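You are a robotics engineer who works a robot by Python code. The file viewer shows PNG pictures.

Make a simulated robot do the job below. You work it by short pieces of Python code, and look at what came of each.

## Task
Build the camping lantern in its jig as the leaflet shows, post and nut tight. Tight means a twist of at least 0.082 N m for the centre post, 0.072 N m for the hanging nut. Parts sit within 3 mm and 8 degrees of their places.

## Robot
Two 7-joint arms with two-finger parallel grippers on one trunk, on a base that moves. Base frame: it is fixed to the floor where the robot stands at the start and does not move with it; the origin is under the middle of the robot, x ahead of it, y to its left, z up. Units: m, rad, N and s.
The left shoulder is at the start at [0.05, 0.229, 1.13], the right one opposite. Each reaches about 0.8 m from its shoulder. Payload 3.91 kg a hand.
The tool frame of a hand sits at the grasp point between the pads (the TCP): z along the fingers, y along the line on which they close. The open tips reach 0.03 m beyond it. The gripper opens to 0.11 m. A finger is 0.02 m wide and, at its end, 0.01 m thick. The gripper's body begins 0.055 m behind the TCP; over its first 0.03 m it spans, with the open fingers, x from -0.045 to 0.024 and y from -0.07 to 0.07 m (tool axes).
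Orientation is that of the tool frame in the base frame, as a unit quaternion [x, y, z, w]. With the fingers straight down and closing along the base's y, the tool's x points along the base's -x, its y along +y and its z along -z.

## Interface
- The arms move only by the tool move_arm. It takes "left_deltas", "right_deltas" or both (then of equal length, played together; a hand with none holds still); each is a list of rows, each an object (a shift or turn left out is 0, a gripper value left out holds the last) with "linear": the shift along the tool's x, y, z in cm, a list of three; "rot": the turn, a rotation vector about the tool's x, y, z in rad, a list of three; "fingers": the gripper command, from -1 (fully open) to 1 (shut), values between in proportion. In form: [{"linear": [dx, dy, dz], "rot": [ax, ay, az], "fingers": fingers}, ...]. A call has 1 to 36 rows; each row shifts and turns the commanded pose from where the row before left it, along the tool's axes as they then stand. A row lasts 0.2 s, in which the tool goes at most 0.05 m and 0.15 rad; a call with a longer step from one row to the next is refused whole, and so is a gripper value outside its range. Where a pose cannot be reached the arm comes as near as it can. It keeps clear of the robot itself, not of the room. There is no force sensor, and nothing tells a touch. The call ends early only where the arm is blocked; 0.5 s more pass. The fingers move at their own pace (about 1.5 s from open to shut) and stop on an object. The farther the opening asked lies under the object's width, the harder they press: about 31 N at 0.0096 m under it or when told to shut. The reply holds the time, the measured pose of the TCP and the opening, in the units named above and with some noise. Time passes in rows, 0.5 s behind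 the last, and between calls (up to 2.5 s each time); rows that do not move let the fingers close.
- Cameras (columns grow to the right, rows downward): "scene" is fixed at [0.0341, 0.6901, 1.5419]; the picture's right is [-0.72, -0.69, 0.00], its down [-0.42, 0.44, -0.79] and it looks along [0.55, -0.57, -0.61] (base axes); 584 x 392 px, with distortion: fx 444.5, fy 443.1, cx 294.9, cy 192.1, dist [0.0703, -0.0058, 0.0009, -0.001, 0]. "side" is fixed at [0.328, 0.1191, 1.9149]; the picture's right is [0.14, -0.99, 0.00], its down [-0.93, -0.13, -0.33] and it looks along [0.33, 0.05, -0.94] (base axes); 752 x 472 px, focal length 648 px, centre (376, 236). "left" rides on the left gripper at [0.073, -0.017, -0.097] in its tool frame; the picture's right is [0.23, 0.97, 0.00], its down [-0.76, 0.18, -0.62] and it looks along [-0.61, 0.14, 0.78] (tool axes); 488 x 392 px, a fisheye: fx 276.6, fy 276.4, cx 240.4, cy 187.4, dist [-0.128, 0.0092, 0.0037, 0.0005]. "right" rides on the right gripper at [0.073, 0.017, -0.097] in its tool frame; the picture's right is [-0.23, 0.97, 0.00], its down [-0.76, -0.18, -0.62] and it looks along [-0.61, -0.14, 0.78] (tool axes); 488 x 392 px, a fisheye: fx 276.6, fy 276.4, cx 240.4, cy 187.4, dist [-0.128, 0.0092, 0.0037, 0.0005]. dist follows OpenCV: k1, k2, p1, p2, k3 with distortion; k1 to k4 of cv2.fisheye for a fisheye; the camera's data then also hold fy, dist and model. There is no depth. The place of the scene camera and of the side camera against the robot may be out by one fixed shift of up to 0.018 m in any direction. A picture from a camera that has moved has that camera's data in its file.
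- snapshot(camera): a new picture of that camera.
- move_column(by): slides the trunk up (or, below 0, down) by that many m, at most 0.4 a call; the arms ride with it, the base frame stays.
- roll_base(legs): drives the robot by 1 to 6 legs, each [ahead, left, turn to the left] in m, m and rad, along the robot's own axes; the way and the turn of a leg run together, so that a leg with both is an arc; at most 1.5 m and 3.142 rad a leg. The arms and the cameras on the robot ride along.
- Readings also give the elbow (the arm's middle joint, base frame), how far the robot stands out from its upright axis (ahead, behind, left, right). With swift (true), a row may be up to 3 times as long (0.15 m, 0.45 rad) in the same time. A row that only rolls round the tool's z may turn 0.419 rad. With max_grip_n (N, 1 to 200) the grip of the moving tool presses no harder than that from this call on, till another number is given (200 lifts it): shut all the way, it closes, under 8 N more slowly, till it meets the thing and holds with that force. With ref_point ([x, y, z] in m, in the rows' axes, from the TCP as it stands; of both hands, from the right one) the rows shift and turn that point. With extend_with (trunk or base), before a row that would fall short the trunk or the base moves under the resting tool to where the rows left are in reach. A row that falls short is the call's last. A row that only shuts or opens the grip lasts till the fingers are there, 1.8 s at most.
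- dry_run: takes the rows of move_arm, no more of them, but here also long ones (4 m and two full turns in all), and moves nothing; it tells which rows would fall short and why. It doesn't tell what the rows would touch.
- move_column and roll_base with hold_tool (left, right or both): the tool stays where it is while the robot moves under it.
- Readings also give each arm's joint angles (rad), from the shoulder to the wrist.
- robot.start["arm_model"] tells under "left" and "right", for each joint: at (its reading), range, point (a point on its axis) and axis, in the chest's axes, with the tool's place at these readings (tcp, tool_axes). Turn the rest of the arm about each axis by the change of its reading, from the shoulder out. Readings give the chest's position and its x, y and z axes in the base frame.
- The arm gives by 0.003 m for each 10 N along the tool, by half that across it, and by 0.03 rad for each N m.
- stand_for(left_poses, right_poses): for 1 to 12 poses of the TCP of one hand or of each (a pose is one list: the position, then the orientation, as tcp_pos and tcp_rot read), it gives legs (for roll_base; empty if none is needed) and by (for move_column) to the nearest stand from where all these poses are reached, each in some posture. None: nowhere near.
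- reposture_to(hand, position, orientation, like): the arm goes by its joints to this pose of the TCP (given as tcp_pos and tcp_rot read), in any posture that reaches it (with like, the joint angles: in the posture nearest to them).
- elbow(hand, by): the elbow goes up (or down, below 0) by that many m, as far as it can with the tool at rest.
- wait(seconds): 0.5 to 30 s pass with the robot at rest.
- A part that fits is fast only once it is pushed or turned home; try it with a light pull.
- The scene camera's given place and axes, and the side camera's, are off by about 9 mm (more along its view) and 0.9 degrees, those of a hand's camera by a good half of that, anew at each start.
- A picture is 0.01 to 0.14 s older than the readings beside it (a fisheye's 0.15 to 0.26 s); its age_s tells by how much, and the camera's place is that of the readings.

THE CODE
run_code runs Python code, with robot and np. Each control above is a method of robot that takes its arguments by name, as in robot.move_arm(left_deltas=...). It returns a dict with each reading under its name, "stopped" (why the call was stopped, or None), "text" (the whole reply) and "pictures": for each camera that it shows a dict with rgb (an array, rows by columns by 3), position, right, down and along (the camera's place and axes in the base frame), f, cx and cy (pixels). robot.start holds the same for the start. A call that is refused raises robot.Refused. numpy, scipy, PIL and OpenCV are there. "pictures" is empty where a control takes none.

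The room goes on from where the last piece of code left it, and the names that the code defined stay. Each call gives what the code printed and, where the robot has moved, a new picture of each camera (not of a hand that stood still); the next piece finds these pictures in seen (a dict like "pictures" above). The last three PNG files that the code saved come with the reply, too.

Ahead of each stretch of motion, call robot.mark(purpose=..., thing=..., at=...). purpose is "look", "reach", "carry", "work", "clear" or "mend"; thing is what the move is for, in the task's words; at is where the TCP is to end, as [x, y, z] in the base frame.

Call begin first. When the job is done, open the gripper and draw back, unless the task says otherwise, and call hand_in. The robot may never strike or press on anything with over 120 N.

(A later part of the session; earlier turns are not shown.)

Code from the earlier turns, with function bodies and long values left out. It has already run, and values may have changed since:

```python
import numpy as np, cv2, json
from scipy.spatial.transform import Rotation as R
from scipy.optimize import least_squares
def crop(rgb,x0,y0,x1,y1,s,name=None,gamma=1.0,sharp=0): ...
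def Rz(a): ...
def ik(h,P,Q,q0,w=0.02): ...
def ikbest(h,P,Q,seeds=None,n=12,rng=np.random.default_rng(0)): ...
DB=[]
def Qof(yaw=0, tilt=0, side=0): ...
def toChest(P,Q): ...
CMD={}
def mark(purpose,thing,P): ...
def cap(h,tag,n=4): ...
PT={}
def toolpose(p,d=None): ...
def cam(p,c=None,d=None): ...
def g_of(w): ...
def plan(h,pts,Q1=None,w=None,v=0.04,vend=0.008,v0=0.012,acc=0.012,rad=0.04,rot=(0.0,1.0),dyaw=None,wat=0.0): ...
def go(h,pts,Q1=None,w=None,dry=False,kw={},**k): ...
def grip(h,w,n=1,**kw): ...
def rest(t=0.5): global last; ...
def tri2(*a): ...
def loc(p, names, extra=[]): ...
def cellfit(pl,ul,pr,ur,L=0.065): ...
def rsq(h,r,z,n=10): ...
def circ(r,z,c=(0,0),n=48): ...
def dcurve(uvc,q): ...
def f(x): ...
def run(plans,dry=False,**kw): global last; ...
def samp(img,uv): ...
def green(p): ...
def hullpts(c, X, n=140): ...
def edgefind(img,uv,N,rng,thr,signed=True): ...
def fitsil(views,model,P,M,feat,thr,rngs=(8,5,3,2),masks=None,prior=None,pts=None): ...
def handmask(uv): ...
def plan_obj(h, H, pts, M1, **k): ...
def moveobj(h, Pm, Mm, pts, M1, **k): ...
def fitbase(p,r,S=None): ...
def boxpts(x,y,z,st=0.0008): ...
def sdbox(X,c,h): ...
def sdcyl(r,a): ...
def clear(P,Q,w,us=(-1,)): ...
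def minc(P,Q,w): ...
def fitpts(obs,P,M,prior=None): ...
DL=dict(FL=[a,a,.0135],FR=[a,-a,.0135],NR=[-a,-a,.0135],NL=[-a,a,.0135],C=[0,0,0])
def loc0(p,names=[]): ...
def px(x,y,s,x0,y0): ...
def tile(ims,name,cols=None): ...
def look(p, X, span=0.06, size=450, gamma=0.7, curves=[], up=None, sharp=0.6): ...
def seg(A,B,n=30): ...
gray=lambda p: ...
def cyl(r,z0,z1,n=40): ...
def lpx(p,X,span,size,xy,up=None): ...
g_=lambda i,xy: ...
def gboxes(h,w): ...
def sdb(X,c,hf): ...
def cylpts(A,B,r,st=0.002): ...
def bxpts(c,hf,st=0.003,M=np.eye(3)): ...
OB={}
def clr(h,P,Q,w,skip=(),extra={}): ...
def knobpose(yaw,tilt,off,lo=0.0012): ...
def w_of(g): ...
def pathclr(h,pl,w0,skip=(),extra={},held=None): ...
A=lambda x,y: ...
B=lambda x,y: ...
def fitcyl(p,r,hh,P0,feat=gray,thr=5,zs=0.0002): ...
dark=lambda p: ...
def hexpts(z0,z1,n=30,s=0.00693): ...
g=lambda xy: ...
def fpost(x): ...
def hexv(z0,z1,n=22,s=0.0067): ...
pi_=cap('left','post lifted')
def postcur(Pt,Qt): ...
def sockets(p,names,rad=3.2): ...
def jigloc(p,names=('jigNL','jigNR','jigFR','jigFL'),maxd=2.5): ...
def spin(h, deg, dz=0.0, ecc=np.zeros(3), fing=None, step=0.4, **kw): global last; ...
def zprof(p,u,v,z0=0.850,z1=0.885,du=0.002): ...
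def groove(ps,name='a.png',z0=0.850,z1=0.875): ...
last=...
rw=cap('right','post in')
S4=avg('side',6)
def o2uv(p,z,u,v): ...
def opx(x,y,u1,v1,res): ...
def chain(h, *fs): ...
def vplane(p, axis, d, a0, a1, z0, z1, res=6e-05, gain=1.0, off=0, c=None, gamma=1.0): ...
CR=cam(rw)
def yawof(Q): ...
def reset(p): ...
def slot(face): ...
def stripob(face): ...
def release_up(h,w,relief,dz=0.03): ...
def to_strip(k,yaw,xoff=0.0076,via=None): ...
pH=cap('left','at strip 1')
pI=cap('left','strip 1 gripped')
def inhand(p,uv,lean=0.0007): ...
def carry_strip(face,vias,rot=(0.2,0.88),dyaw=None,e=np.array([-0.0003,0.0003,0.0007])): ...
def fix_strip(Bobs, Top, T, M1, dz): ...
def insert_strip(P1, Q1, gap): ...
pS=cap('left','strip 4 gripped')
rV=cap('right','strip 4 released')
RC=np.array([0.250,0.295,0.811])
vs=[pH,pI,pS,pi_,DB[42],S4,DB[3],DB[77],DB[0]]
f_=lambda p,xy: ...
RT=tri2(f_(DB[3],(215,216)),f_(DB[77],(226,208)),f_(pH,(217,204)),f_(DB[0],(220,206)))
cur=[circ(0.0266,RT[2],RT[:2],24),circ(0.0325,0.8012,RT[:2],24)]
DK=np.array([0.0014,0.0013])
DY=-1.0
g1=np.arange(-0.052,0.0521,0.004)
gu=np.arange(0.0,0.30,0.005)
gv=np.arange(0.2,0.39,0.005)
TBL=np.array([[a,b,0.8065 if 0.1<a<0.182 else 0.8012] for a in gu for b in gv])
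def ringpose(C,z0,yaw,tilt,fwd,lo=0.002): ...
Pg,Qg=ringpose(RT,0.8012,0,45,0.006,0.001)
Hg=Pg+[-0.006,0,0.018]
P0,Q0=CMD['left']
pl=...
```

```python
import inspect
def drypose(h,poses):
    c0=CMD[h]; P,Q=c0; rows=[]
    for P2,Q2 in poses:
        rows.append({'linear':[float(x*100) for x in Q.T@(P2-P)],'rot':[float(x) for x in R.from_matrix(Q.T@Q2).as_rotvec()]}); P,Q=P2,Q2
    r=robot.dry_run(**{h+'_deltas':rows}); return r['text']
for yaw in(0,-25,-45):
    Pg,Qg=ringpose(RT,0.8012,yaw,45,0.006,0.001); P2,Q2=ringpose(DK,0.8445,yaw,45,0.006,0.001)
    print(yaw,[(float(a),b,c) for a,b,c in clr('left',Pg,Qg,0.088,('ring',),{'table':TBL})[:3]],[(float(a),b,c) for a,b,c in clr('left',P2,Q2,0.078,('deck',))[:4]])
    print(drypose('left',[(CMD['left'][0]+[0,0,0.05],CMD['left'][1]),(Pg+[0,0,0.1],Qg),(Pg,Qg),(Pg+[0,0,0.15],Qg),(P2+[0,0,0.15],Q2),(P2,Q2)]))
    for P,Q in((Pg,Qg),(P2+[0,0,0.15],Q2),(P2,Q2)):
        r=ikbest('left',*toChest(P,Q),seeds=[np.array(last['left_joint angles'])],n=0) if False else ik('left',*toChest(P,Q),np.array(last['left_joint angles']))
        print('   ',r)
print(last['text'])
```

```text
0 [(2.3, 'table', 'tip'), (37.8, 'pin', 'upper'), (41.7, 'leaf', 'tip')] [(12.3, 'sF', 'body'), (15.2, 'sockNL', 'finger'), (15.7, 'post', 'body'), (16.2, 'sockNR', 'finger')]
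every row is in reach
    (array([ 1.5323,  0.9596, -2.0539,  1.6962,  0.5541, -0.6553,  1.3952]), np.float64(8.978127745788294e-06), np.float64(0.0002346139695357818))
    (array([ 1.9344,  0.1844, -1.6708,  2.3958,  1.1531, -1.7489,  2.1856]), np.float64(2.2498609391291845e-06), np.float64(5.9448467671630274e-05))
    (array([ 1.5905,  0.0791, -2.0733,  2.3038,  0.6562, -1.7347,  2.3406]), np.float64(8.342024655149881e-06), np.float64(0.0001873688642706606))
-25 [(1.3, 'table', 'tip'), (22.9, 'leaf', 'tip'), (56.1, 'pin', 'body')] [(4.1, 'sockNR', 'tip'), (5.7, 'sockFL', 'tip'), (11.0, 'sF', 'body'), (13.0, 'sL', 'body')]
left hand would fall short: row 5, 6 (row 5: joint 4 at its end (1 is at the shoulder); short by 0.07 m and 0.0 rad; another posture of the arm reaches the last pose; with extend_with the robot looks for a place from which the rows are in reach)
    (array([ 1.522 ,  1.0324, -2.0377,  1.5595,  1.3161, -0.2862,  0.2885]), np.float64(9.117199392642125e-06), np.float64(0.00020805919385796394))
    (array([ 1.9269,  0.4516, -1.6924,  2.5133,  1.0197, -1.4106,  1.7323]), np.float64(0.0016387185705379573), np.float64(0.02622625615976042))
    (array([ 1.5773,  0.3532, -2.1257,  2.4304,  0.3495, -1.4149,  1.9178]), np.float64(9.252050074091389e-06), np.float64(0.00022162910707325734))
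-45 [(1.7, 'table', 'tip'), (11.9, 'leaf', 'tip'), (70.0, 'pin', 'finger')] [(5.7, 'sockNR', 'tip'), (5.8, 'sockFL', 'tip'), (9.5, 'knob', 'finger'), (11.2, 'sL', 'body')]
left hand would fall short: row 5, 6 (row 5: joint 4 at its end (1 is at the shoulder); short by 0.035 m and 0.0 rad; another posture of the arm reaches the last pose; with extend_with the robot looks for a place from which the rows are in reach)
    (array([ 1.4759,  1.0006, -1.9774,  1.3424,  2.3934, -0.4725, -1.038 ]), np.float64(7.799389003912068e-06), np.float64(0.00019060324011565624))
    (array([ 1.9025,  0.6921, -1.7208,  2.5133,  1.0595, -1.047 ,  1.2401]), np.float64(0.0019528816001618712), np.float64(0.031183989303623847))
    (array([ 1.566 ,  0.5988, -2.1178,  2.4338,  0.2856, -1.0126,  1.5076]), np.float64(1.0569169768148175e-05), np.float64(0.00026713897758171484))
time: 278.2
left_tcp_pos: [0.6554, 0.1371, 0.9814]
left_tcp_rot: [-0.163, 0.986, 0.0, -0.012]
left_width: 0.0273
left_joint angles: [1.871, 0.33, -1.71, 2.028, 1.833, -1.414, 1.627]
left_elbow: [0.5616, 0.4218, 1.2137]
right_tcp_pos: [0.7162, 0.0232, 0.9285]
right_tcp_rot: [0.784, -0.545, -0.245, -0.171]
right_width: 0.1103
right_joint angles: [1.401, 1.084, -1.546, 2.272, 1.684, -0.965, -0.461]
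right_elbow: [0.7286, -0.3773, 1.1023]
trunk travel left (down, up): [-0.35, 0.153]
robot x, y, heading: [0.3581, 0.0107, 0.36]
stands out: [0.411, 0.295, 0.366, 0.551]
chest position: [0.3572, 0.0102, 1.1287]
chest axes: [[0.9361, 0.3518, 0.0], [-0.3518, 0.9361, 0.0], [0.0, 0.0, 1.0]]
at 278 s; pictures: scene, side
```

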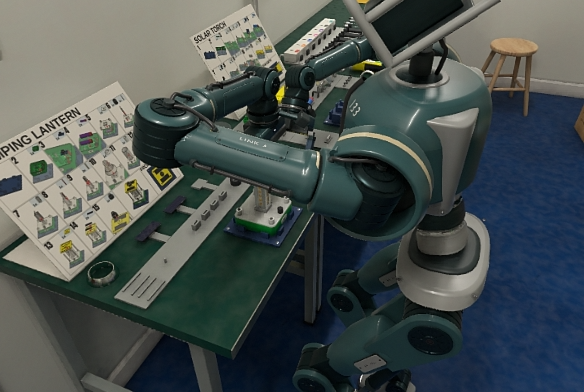

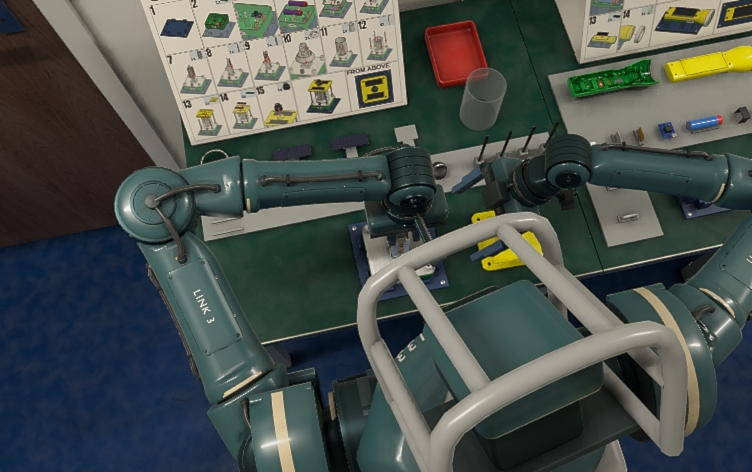

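```python
Pg,Qg=ringpose(RT,0.8012,0,45,0.006,0.001); Hg=Pg+[-0.005,0,0.014]
P0,Q0=CMD['left']
pl=plan('left',[P0+[-0.006,0.003,0.055],[0.04,0.12,1.02],Hg+[-0.035,-0.015,0.065],Hg],Qg,w=0.09,v=0.04,v0=0.016,vend=0.005,rad=0.025,rot=(0.15,0.9),wat=0.15)
print(len(pl[0]),pathclr('left',pl,0.09,extra={'table':TBL})); print(pathclr('left',pl,0.03)[:3])
run({'left':pl},dry=True)
run({'left':pl}); rest(0.5)
pW=cap('left','above ring'); loc(pW,['leafBL','p1NL','p1FL','matFL'])
crop(pW['rgb'],0,0,488,392,2,'a.png',0.8,0.5)
cur=[circ(0.0266,RT[2],RT[:2],36),circ(0.0325,0.8012,RT[:2],36)]
tile([look(pW,[*RT[:2],0.808],0.1,900,curves=cur)],'b.png'); print(last['left_elbow'])
```

```text
15 [(15.2, 'table', 'tip', [0.228, 0.295, 0.844]), (16.5, 'ring', 'tip', [0.228, 0.295, 0.844]), (25.3, 'post', 'tip', [0.0, 0.045, 1.03]), (46.1, 'sR', 'tip', [-0.018, 0.004, 1.001])]
[(2.3, 'ring', 'tip', [0.228, 0.295, 0.844]), (13.7, 'post', 'tip', [-0.018, 0.004, 1.001]), (34.1, 'sR', 'tip', [-0.018, 0.004, 1.001])]
15 rows every row is in reach
left t 281.7 cmd [0.2282 0.2949 0.8445] meas-cmd mm [-1.7 -0.3  3.7] rot mrad [ 4. -1. -2.] w 0.0898 q [1.471, 1.011, -1.927, 1.74, 0.59, -0.707, 1.292] stopped None
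leafBL [0. 0.]; p1NL [-0.7 -1.4]; p1FL [ 0.1 -0.5]; matFL [ 1.  -0.8]; 
tool [227.3 294.9 847.8] fit-cmd [-0.8  0.1  3.3] rot [ 3.9  0.3 -0.7] rms 0.34
[0.403, 0.5424, 1.1064]
at 282 s; pictures: scene, left, side, a.png, b.png
```

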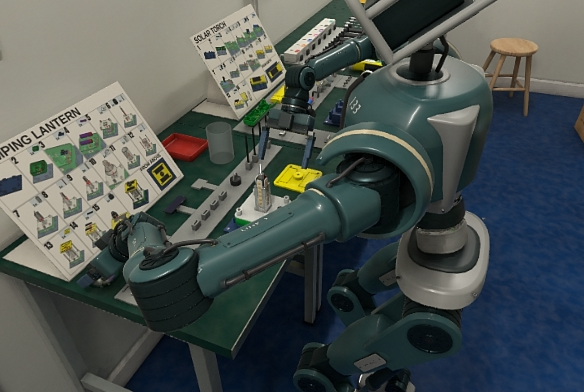

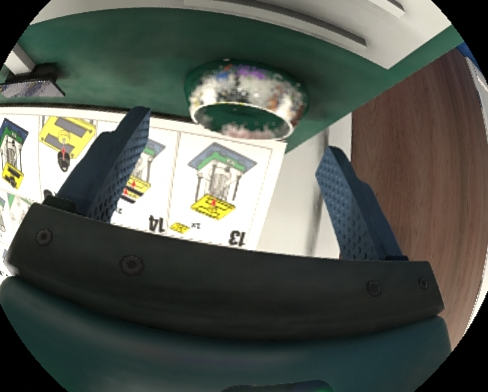

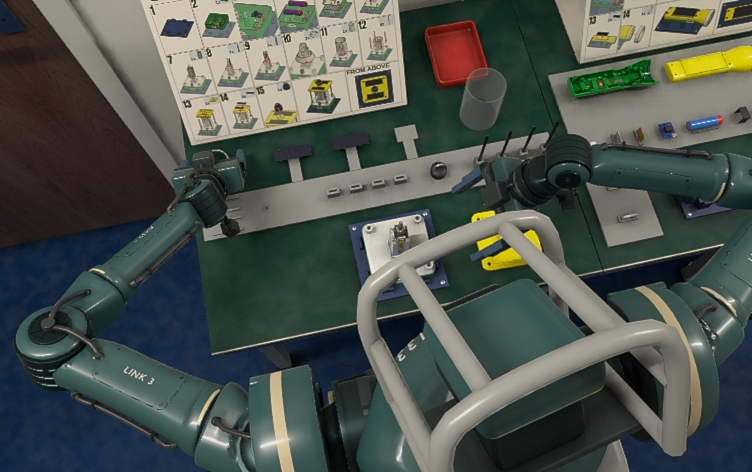

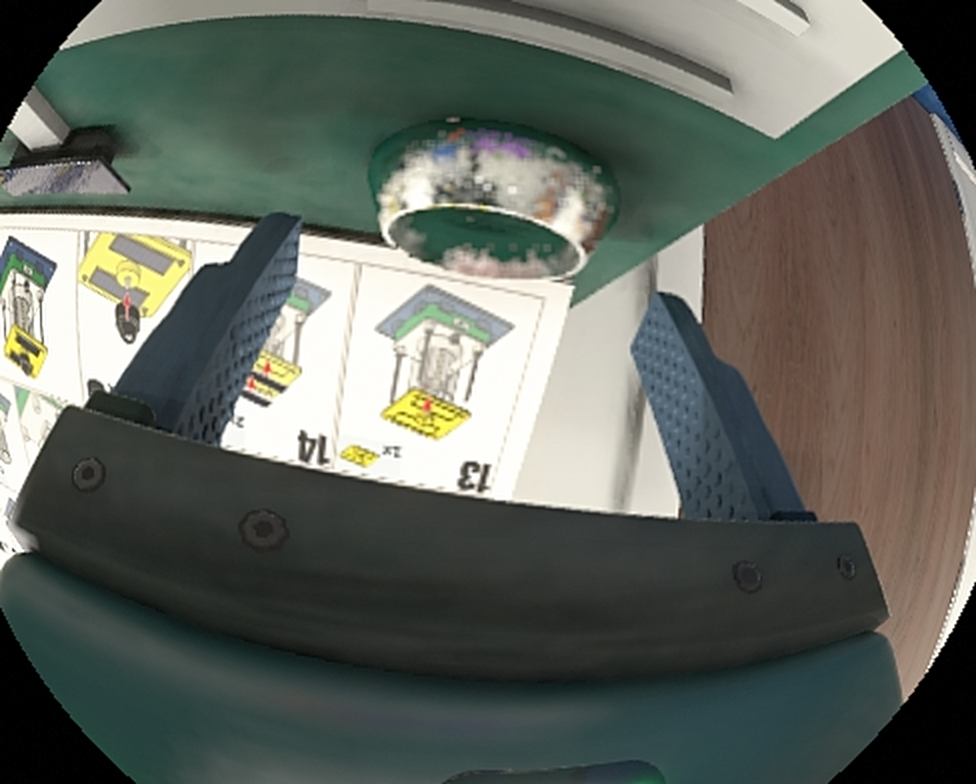

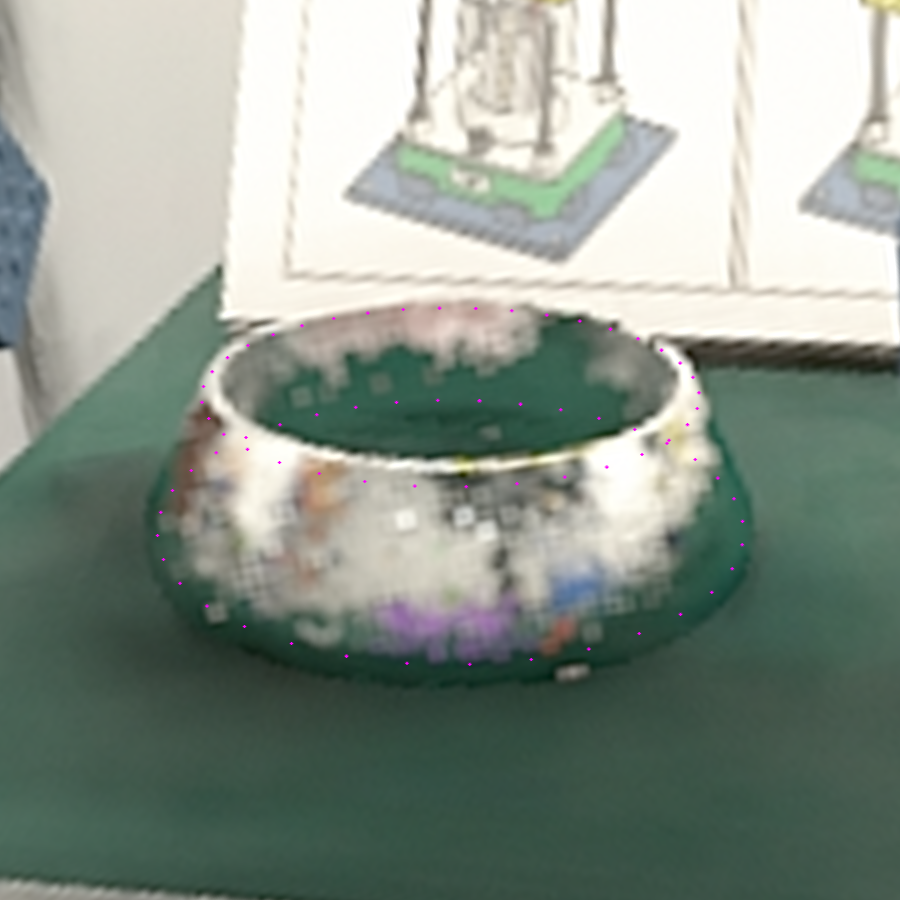

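```python
def ellip(p,X,span,size,C):
    c=cam(p); X=np.array(X,float); z=X-c['position']; L=np.linalg.norm(z); z/=L; x=np.cross(z,[0,0,1.]); x/=np.linalg.norm(x); y=np.cross(z,x)
    D=C-c['position']; t=L/(D@z); q=np.c_[(D@x)*t,(D@y)*t]/span*size+size/2
    return np.array([q[:,0].min(),q[:,0].max(),q[:,1].min(),q[:,1].max()])
Xw=[*RT[:2],0.808]
def fr(x):
    c=x[:2]; zt,zb,rt,rb=x[2:6]; r=[]
    r+=list((ellip(pW,Xw,0.1,900,circ(rt,zt,c,180))-[207,697,300,474])/3)
    r+=list(((ellip(pW,Xw,0.1,900,circ(rb,zb,c,180))-[146,756,0,687])/3)[[0,1,3]])
    for p,e in((DB[3],[104,326,118,314]),(DB[77],[113,339,131,286]),(pH,[103,332,148,260])):
        r+=list((ellip(p,RC,0.1,440,circ(rt-0.0009,zt,c,180))-e)/3)
    return np.array(r)
s=least_squares(fr,[0.2484,0.2949,0.817,0.801,0.0263,0.033],x_scale=1e-3); print(s.x*1e3,np.round(s.fun,1))
print(PT['matFL'],PT['padFL'],PT['leafBL'])
```

```text
[248.1698 294.7394 817.1234 799.8029  26.1958  33.8441] [-0.6 -0.   0.5  0.5 -0.  -0.  -0.   0.9  1.5 -0.3 -0.6  0.2 -0.5 -0.3 -1.8 -0.5 -1.5 -1.   0.9]
[0.1812 0.3367 0.8046] [ 0.2535 -0.0483  0.8013] [0.2999 0.3368 0.8033]
at 282 s; pictures: none, as the robot has not moved
```

```python
RT=np.array([0.2482,0.2947,0.8171])
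Pg,Qg=ringpose(RT,0.800,0,45,0.006,0.0006); e=toolpose(pW)[0]-pW['cmd'][0]
go('left',[Pg-e],Qg,w=0.08,v=0.007,v0=0.005,vend=0.002); rest(0.5)
pX=cap('left','at ring'); loc(pX,['p1NL','p1FL','matFL'])
Pt,Qt=toolpose(pX); print('corner',(Pt+Qt@[0.01,0,0.03])*1e3)
cur=[circ(0.0262,RT[2],RT[:2],36),circ(0.0338,0.7998,RT[:2],36)]
tile([look(pX,[*RT[:2],0.808],0.12,1000,curves=cur)],'b.png')
```

```text
left t 283.2 cmd [0.2338 0.2946 0.8256] meas-cmd mm [-0.6 -0.8  3.6] rot mrad [ 5. -1. -3.] w 0.0797 q [1.419, 0.976, -1.916, 1.684, 0.548, -0.681, 1.321] stopped None
p1NL [0. 0.]; p1FL [-0. -0.]; matFL [-1.3 -0.9]; 
tool [233.6 294.8 827.3] fit-cmd [-0.3  0.1  1.7] rot [ 3.4  1.2 -2.9] rms 0.1
corner [247.6678 294.8334 798.9715]
at 284 s; pictures: scene, left, side, b.png
```

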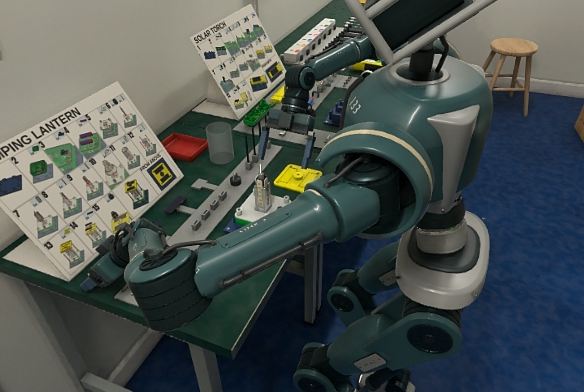

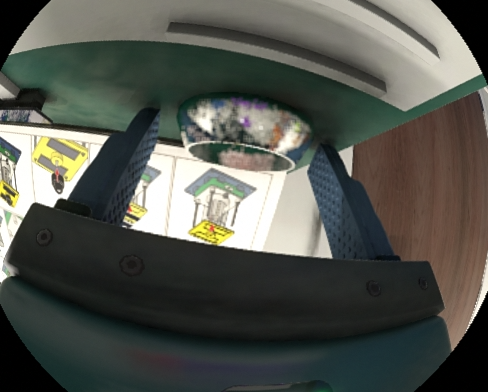

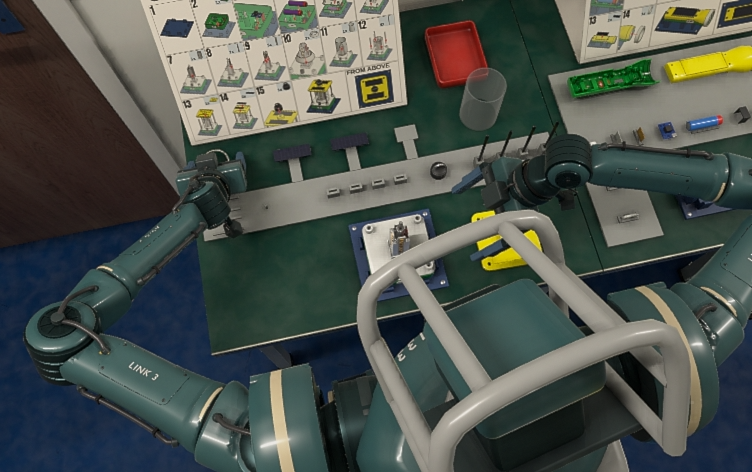

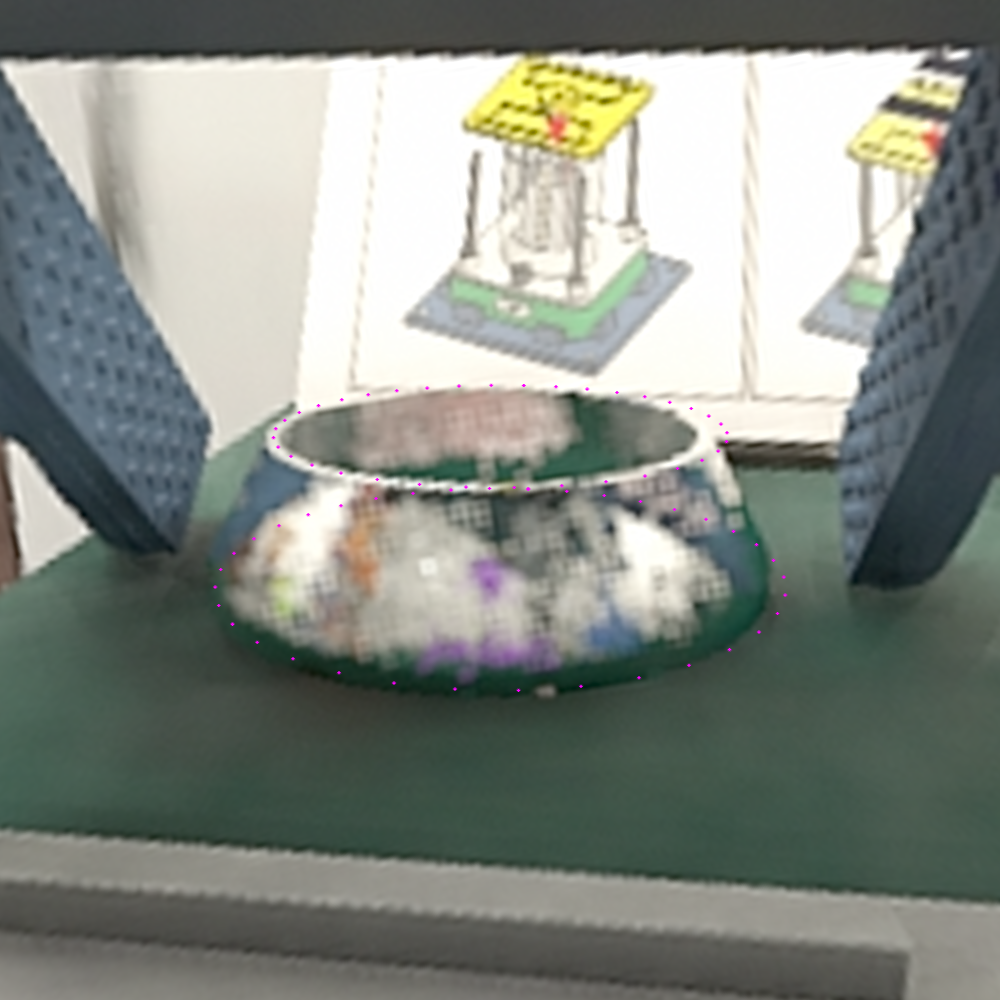

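```python
P0,Q0=CMD['left']
go('left',[P0+[0,0.001,0]],Q0,w=0.072,v=0.001,v0=0.001,vend=0.001)
grip('left',0,1,max_grip_n=12); rest(0.5)
pY=cap('left','ring gripped')
mark('carry','reflector ring',[-0.014,0.0013,0.873])
go('left',[P0+[0,0.001,0.02]],Q0,v=0.008,v0=0.003,vend=0.008); rest(0.5)
pZ=cap('left','ring lifted')
tile([crop(p['rgb'],140,70,350,190,6,None,0.8,0.5) for p in(pY,pZ)],'b.png',1)
```

```text
left t 284.2 cmd [0.2338 0.2956 0.8256] meas-cmd mm [-0.8 -0.1  3.1] rot mrad [ 4.  1. -1.] w 0.0719 q [1.419, 0.976, -1.918, 1.681, 0.552, -0.677, 1.316] stopped None
left t 285.0 cmd [0.2338 0.2956 0.8256] meas-cmd mm [-0.8  0.   3.2] rot mrad [ 4.  1. -1.] w 0.0654 q [1.419, 0.977, -1.918, 1.681, 0.552, -0.675, 1.316] stopped None
left t 286.5 cmd [0.2338 0.2956 0.8456] meas-cmd mm [-1.1  0.1  2.7] rot mrad [ 4.  1. -1.] w 0.0654 q [1.463, 0.998, -1.911, 1.716, 0.607, -0.705, 1.271] stopped None
at 287 s; pictures: scene, left, side, b.png
```

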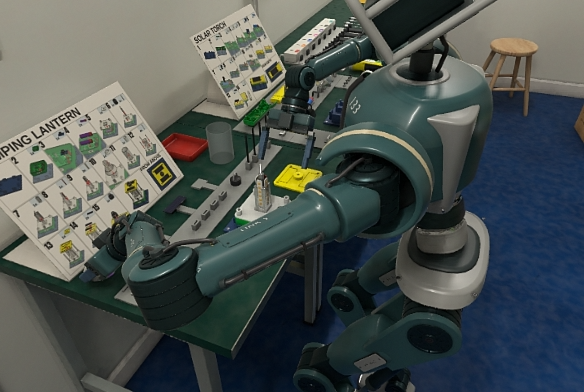

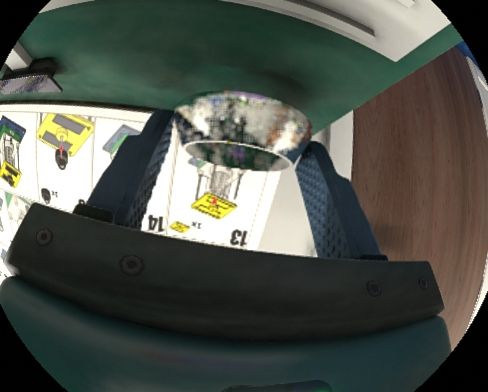

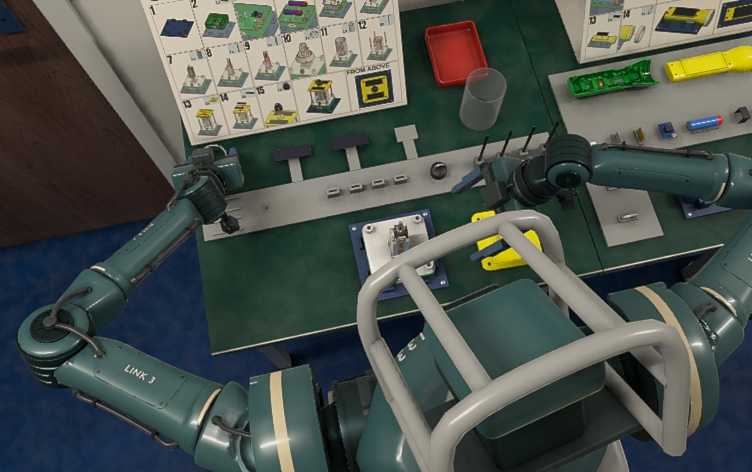

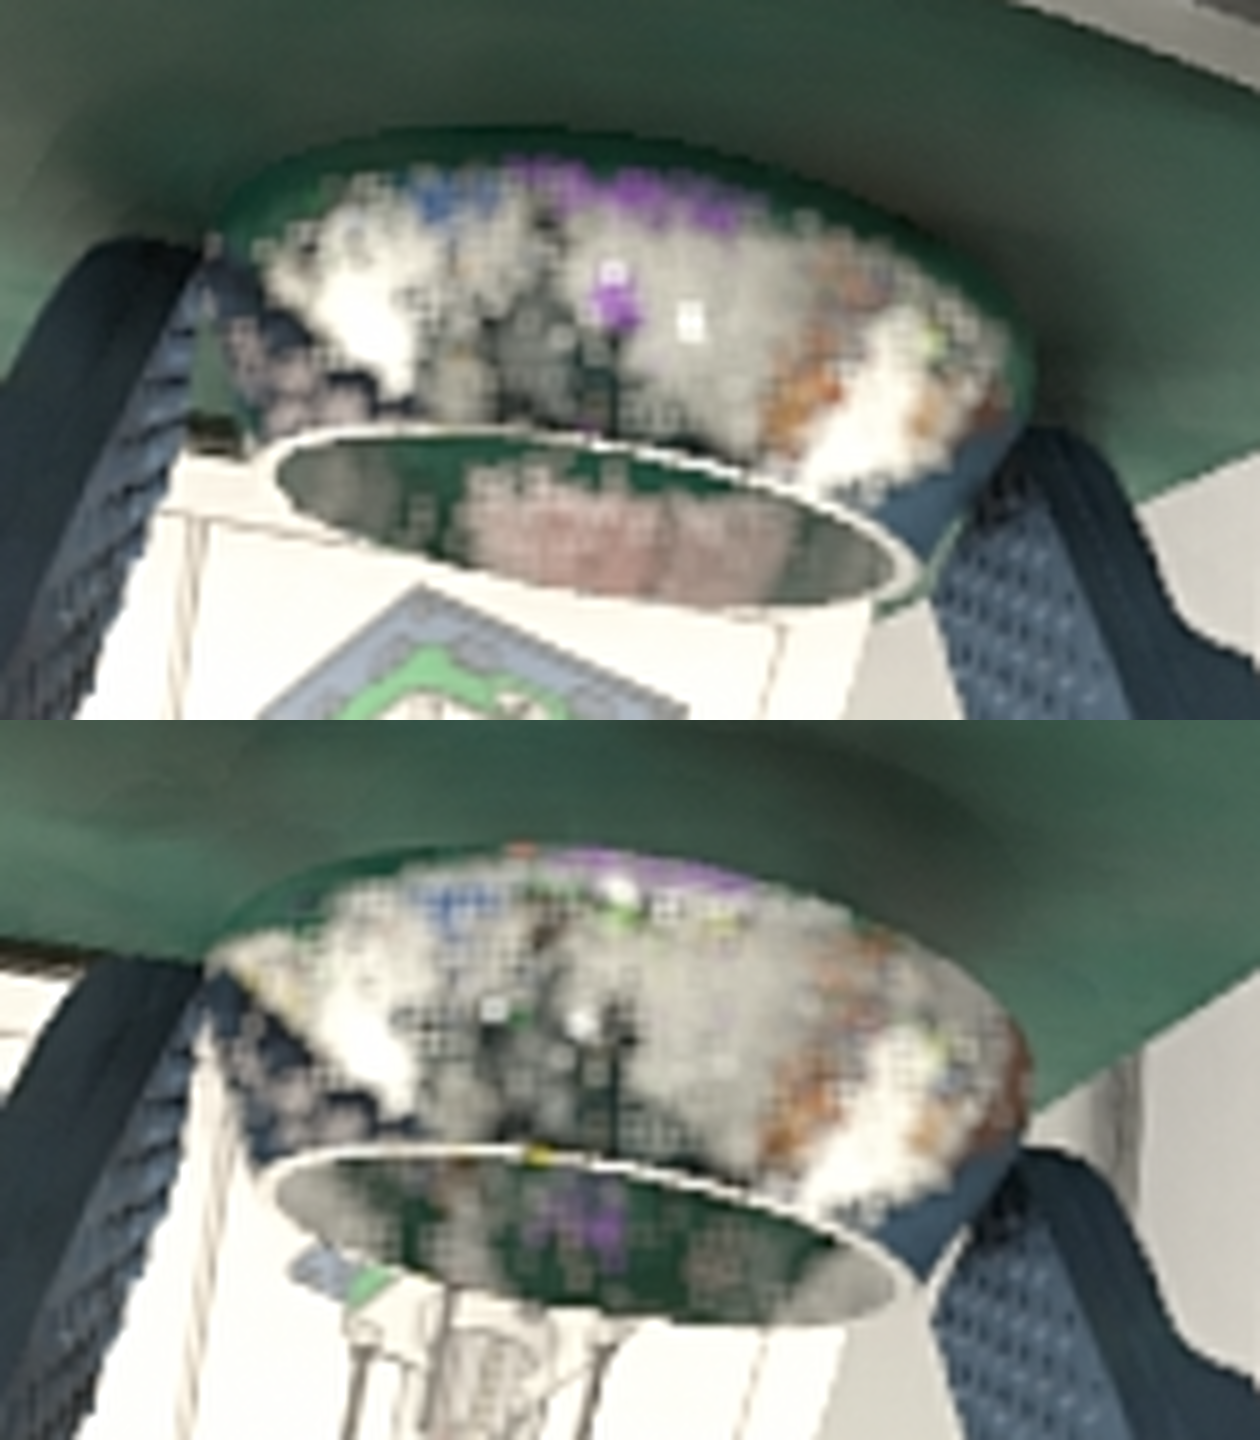

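```python
del OB['ring']
Pt,Qt=toolpose(pX); Hr=(Qt.T@np.array([0.0148,0.0,-0.0277]),Qt.T@np.eye(3)); Hr[0][1]=0; print(Hr[0]*1e3)
P0,Q0=CMD['left']; B0=P0+Q0@Hr[0]; e=np.array([-0.001,0,0.0015]); T=np.array([*DK,0.903])-e
pl=chain('left',lambda:plan_obj('left',Hr,[B0+[-0.02,-0.015,0.07],[0.11,0.13,0.985],T+[0.02,0.025,0.098],T+[0,0,0.088]],np.eye(3),v=0.04,v0=0.012,vend=0.01,rad=0.025),
         lambda:plan_obj('left',Hr,[T],np.eye(3),v=0.016,v0=0.008,vend=0.005))
print(np.round(np.array([p+q@Hr[0] for p,q in pl[0]]),3)); print(pathclr('left',pl,0.0654))
run({'left':pl},dry=True)
```

```text
[ 9.0863  0.     30.0627]
[[0.244 0.292 0.833]
 [0.237 0.287 0.859]
 [0.224 0.274 0.89 ]
 [0.203 0.249 0.909]
 [0.183 0.222 0.925]
 [0.162 0.196 0.942]
 [0.141 0.17  0.959]
 [0.12  0.143 0.976]
 [0.098 0.116 0.987]
 [0.074 0.087 0.991]
 [0.05  0.058 0.995]
 [0.027 0.032 0.997]
 [0.011 0.012 0.994]
 [0.002 0.001 0.99 ]
 [0.002 0.001 0.976]
 [0.002 0.001 0.96 ]
 [0.002 0.001 0.944]
 [0.002 0.001 0.928]
 [0.002 0.001 0.912]
 [0.002 0.001 0.902]]
[(18.1, 'sink', 'tip', [-0.012, 0.001, 0.929]), (19.5, 'sL', 'tip', [-0.012, 0.001, 0.94]), (20.5, 'sR', 'tip', [-0.012, 0.001, 0.956]), (25.4, 'sF', 'tip', [-0.012, 0.001, 0.94])]
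20 rows every row is in reach
at 287 s; pictures: scene, side
```

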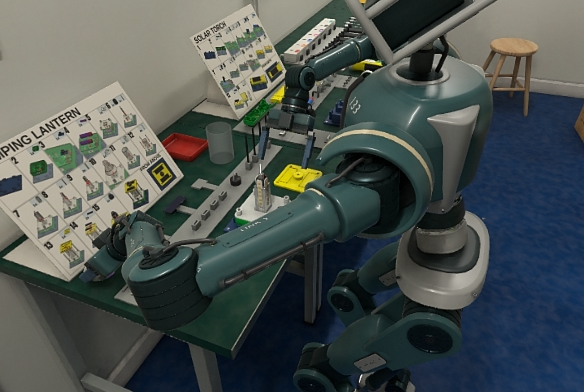

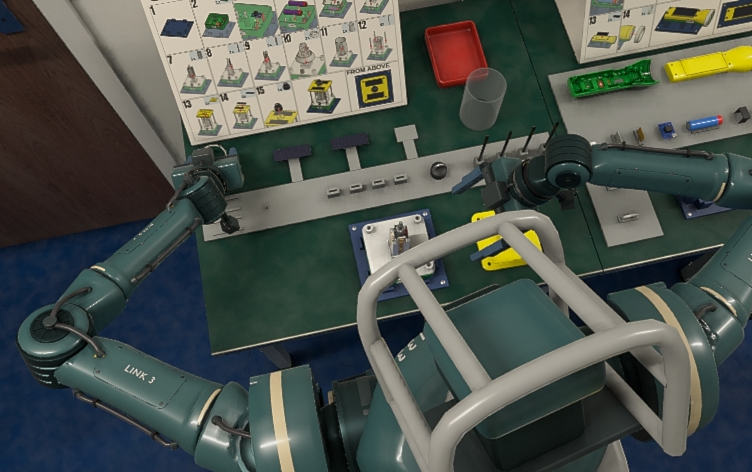

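```python
run({'left':pl}); rest(0.5)
pa1=cap('left','ring round strips'); ra1=cap('right','ring round strips'); jigloc(pa1)
Pt,Qt=toolpose(pa1); Br=Pt+Qt@Hr[0]; Mr=Qt@Hr[1]; print(Br*1e3)
cur=[circ(0.0262,0.0173,n=36)@Mr.T+Br,circ(0.0338,0,n=36)@Mr.T+Br]
def RP(p): q=dict(p); q['id']=rw['id']; q.update({k:rw[k] for k in rw if k not in('rgb','tag')}); return q
tile([look(pa1,[*DK,0.91],0.11,700,curves=cur+[rsq(0.0142,0.0003,0.9152)+[*DK,0]]),look(RP(ra1),[*DK,0.91],0.11,700,curves=cur+[rsq(0.0142,0.0003,0.9152)+[*DK,0]])],'a.png')
```

```text
left t 291.4 cmd [-0.0124  0.0012  0.9292] meas-cmd mm [-2.1 -1.5  1.8] rot mrad [-1. -4. -1.] w 0.0654 q [1.794, 0.077, -1.97, 2.37, 0.873, -1.691, 2.351] stopped None

Traceback (most recent call last):
  File "code102", line 11, in jigloc
    return loc(p,[])
  File "code33", line 10, in loc
    s=least_squares(lambda d:np.r_[((proj(cam(p,None,d),X)-U)/S[:,None]).ravel(),d/np.r_[[0.0005]*3,[0.0015]*3]],np.zeros(6),x_scale=1e-3,loss='soft_l1',f_scale=2)
  File "code33", line 10, in <lambda>
    s=least_squares(lambda d:np.r_[((proj(cam(p,None,d),X)-U)/S[:,None]).ravel(),d/np.r_[[0.0005]*3,[0.0015]*3]],np.zeros(6),x_scale=1e-3,loss='soft_l1',f_scale=2)
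                                     ~~~~^^^^^^^^^^^^^^^^^
  File "code3", line 8, in proj
    X=np.atleast_2d(np.asarray(X,float)); Xc=(X-p['position'])@camR(p).T
                                              ~^~~~~~~~~~~~~~
ValueError: operands could not be broadcast together with shapes (1,0) (3,)
at 292 s; pictures: scene, left, side
```

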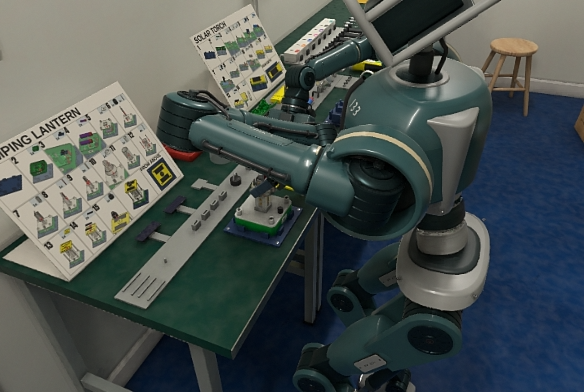

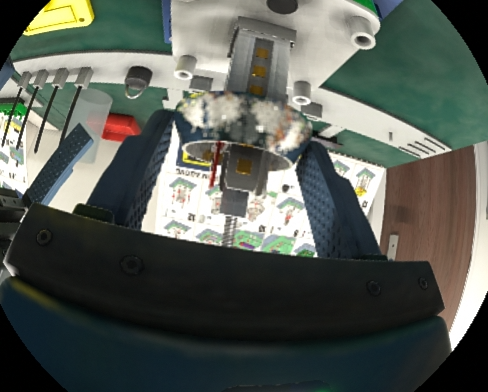

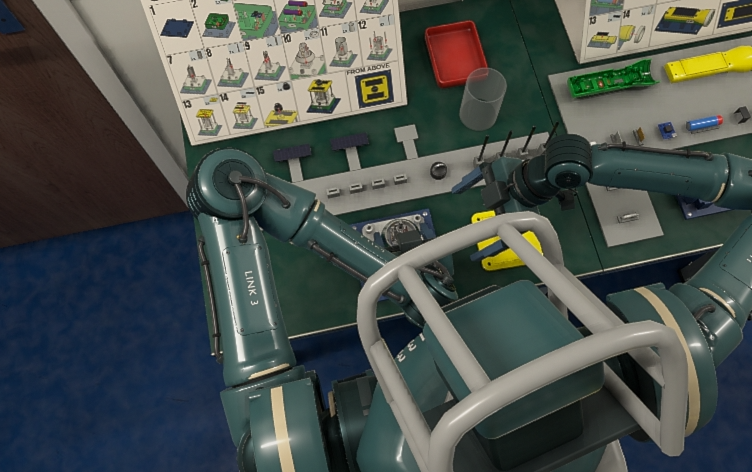

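```python
Pt,Qt=toolpose(pa1); Br=Pt+Qt@Hr[0]; Mr=Qt@Hr[1]; print(Br*1e3)
cur=[circ(0.0262,0.0173,n=36)@Mr.T+Br,circ(0.0338,0,n=36)@Mr.T+Br]
def RP(p): q=dict(rw); q['rgb']=p['rgb']; return q
sq=[rsq(0.0142,0.0003,0.9152)+[*DK,0],rsq(0.0162,0.0003,0.8545)+[*DK,0]]
tile([look(pa1,[*DK,0.895],0.11,700,curves=cur+sq),look(RP(ra1),[*DK,0.895],0.11,700,curves=cur+sq)],'a.png')
```

```text
[  0.504   -0.4415 903.3371]
at 292 s; pictures: a.png
```

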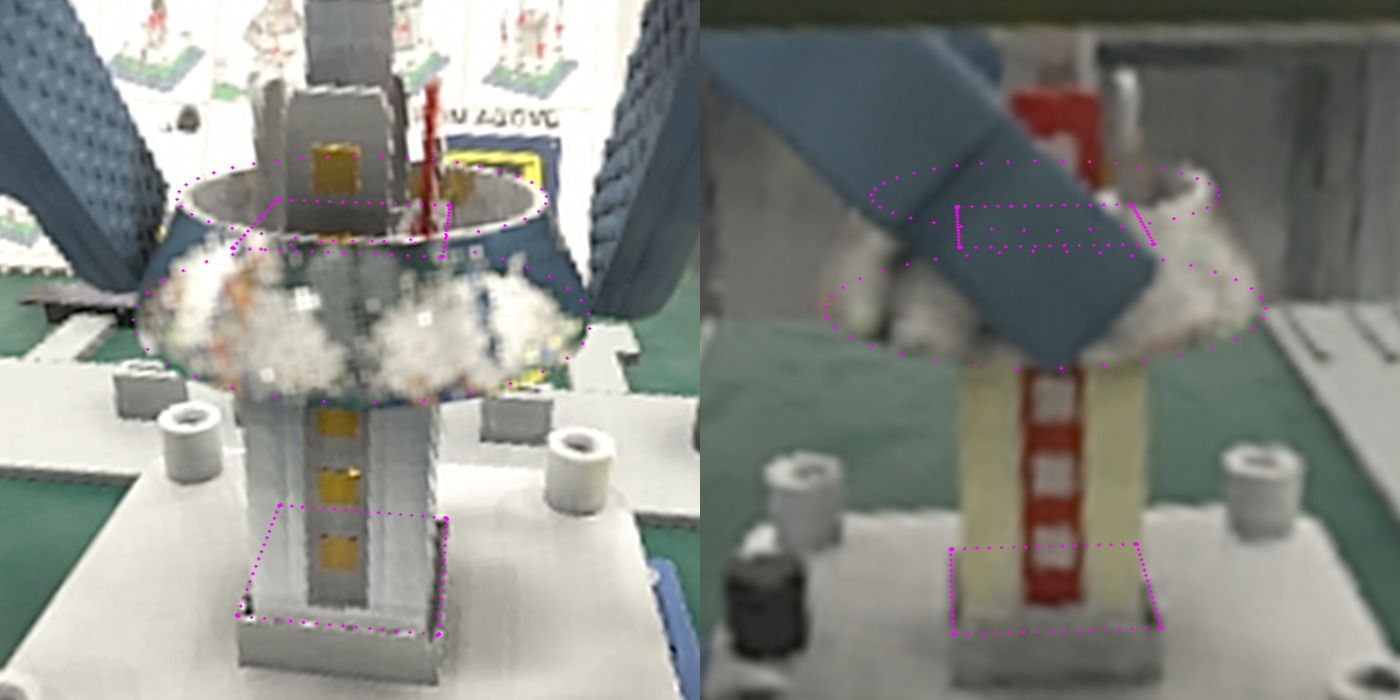

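```python
P0,Q0=CMD['left']
go('left',[P0+[0.0014,0.0016,-0.008],P0+[0.0014,0.0016,-0.056]],Q0,v=0.012,v0=0.005,vend=0.003,rad=0.003); rest(0.5)
pa2=cap('left','ring near deck'); ra2=cap('right','ring near deck')
Pt,Qt=toolpose(pa2); Br=Pt+Qt@Hr[0]; Mr=Qt@Hr[1]; print(Br*1e3)
cur=[circ(0.0262,0.0173,n=36)@Mr.T+Br,circ(0.0338,0,n=36)@Mr.T+Br]
tile([look(pa2,[*DK,0.87],0.11,700,curves=cur+sq[:1]),look(RP(ra2),[*DK,0.87],0.11,700,curves=cur+sq[:1])],'a.png')
```

```text
left t 293.6 cmd [-0.011   0.0028  0.8732] meas-cmd mm [-2.7 -1.3  2. ] rot mrad [ 1. -2. -0.] w 0.0654 q [1.679, 0.023, -2.147, 2.295, 0.7, -1.655, 2.426] stopped None
[  2.4644   1.9461 846.547 ]
at 294 s; pictures: scene, left, side, a.png
```

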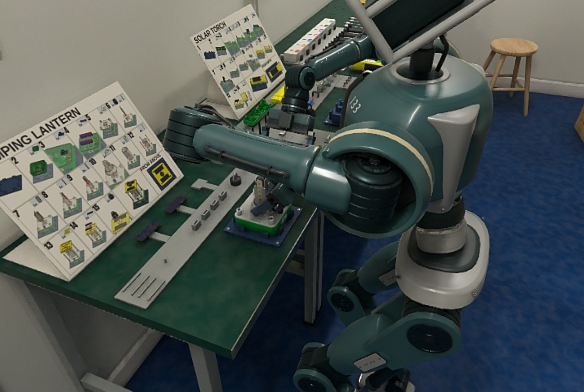

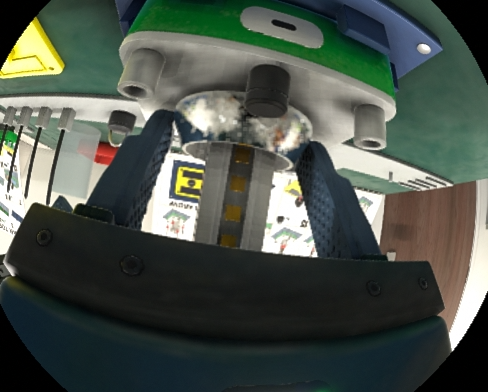

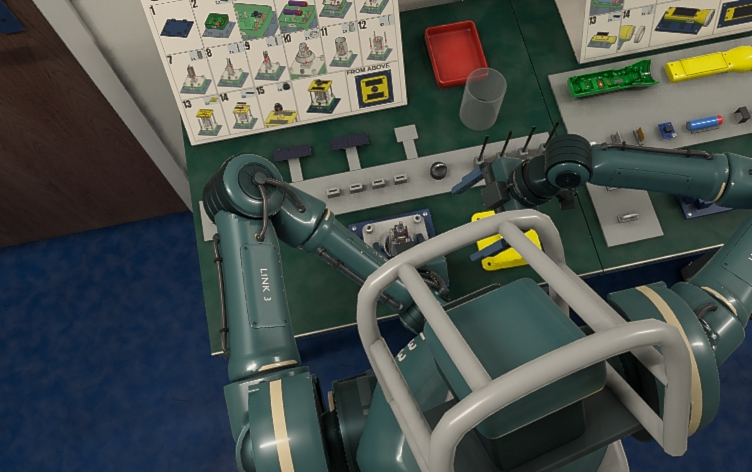

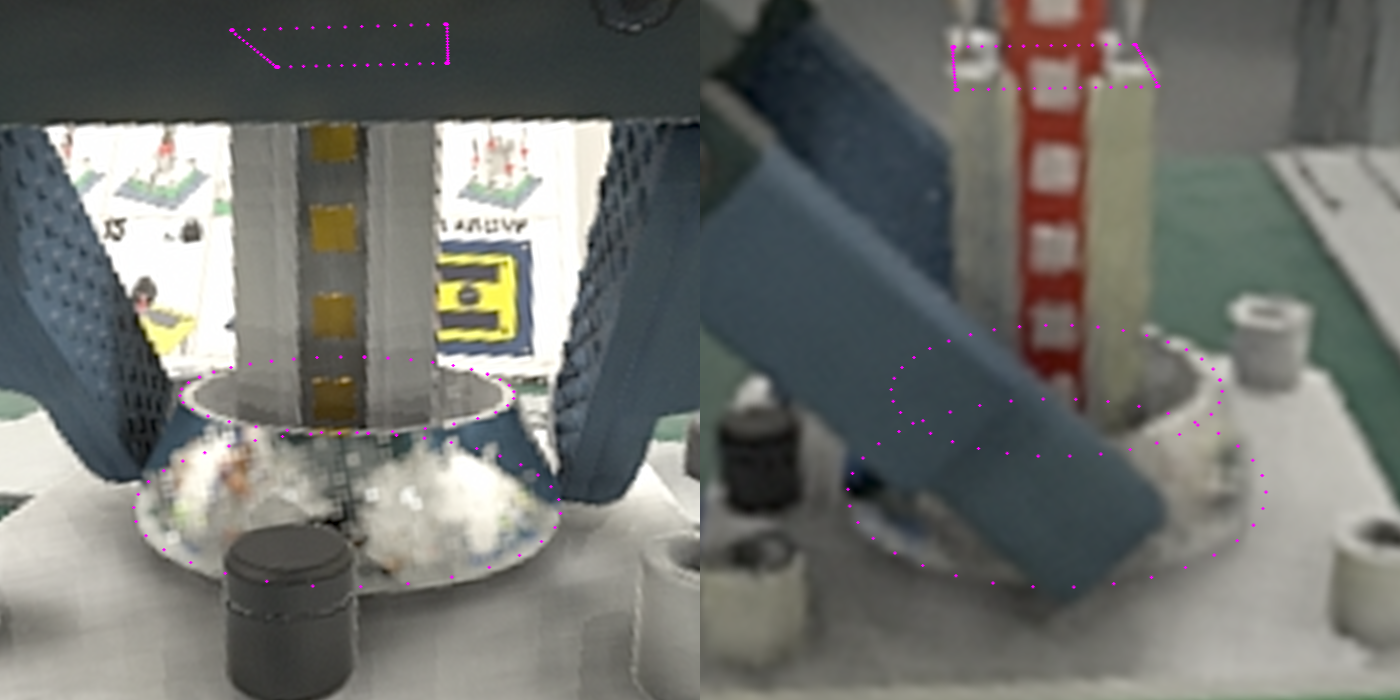

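```python
P0,Q0=CMD['left']
go('left',[P0+[0.0002,0,-0.005]],Q0,v=0.002,v0=0.002,vend=0.0015); rest(0.5)
pa3=cap('left','ring down'); ra3=cap('right','ring down')
P0,Q0=CMD['left']
mark('clear','reflector ring',P0+[-0.018,0,0.03])
seq=[[0,0,0.0015],[0,0,0.002],[0,0,0.0025],[0,0,0.003],[-0.001,0,0.006],[-0.007,0,0.016],[-0.018,0,0.03]]
run({'left':([(P0+np.array(s),Q0) for s in seq],[g_of(0.08)]*len(seq))},max_grip_n=200); rest(0.5)
pa4=cap('left','ring released'); ra4=cap('right','ring released')
cur=[circ(0.0262,0.8618,DK,36),circ(0.0338,0.8445,DK,36)]
tile([look(p,[*DK,0.865],0.11,600,curves=cur) for p in(pa3,RP(ra3),pa4,RP(ra4))],'a.png',2)
```

```text
left t 294.9 cmd [-0.0108  0.0028  0.8682] meas-cmd mm [-3.1 -0.9  3.8] rot mrad [ 2. -7.  0.] w 0.0654 q [1.67, 0.019, -2.155, 2.29, 0.688, -1.658, 2.429] stopped None
left t 297.2 cmd [-0.0288  0.0028  0.8982] meas-cmd mm [-2.5 -0.7  1.4] rot mrad [ 2. -7.  0.] w 0.0795 q [1.698, 0.012, -2.068, 2.365, 0.77, -1.738, 2.44] stopped None
at 298 s; pictures: scene, left, side, a.png
```

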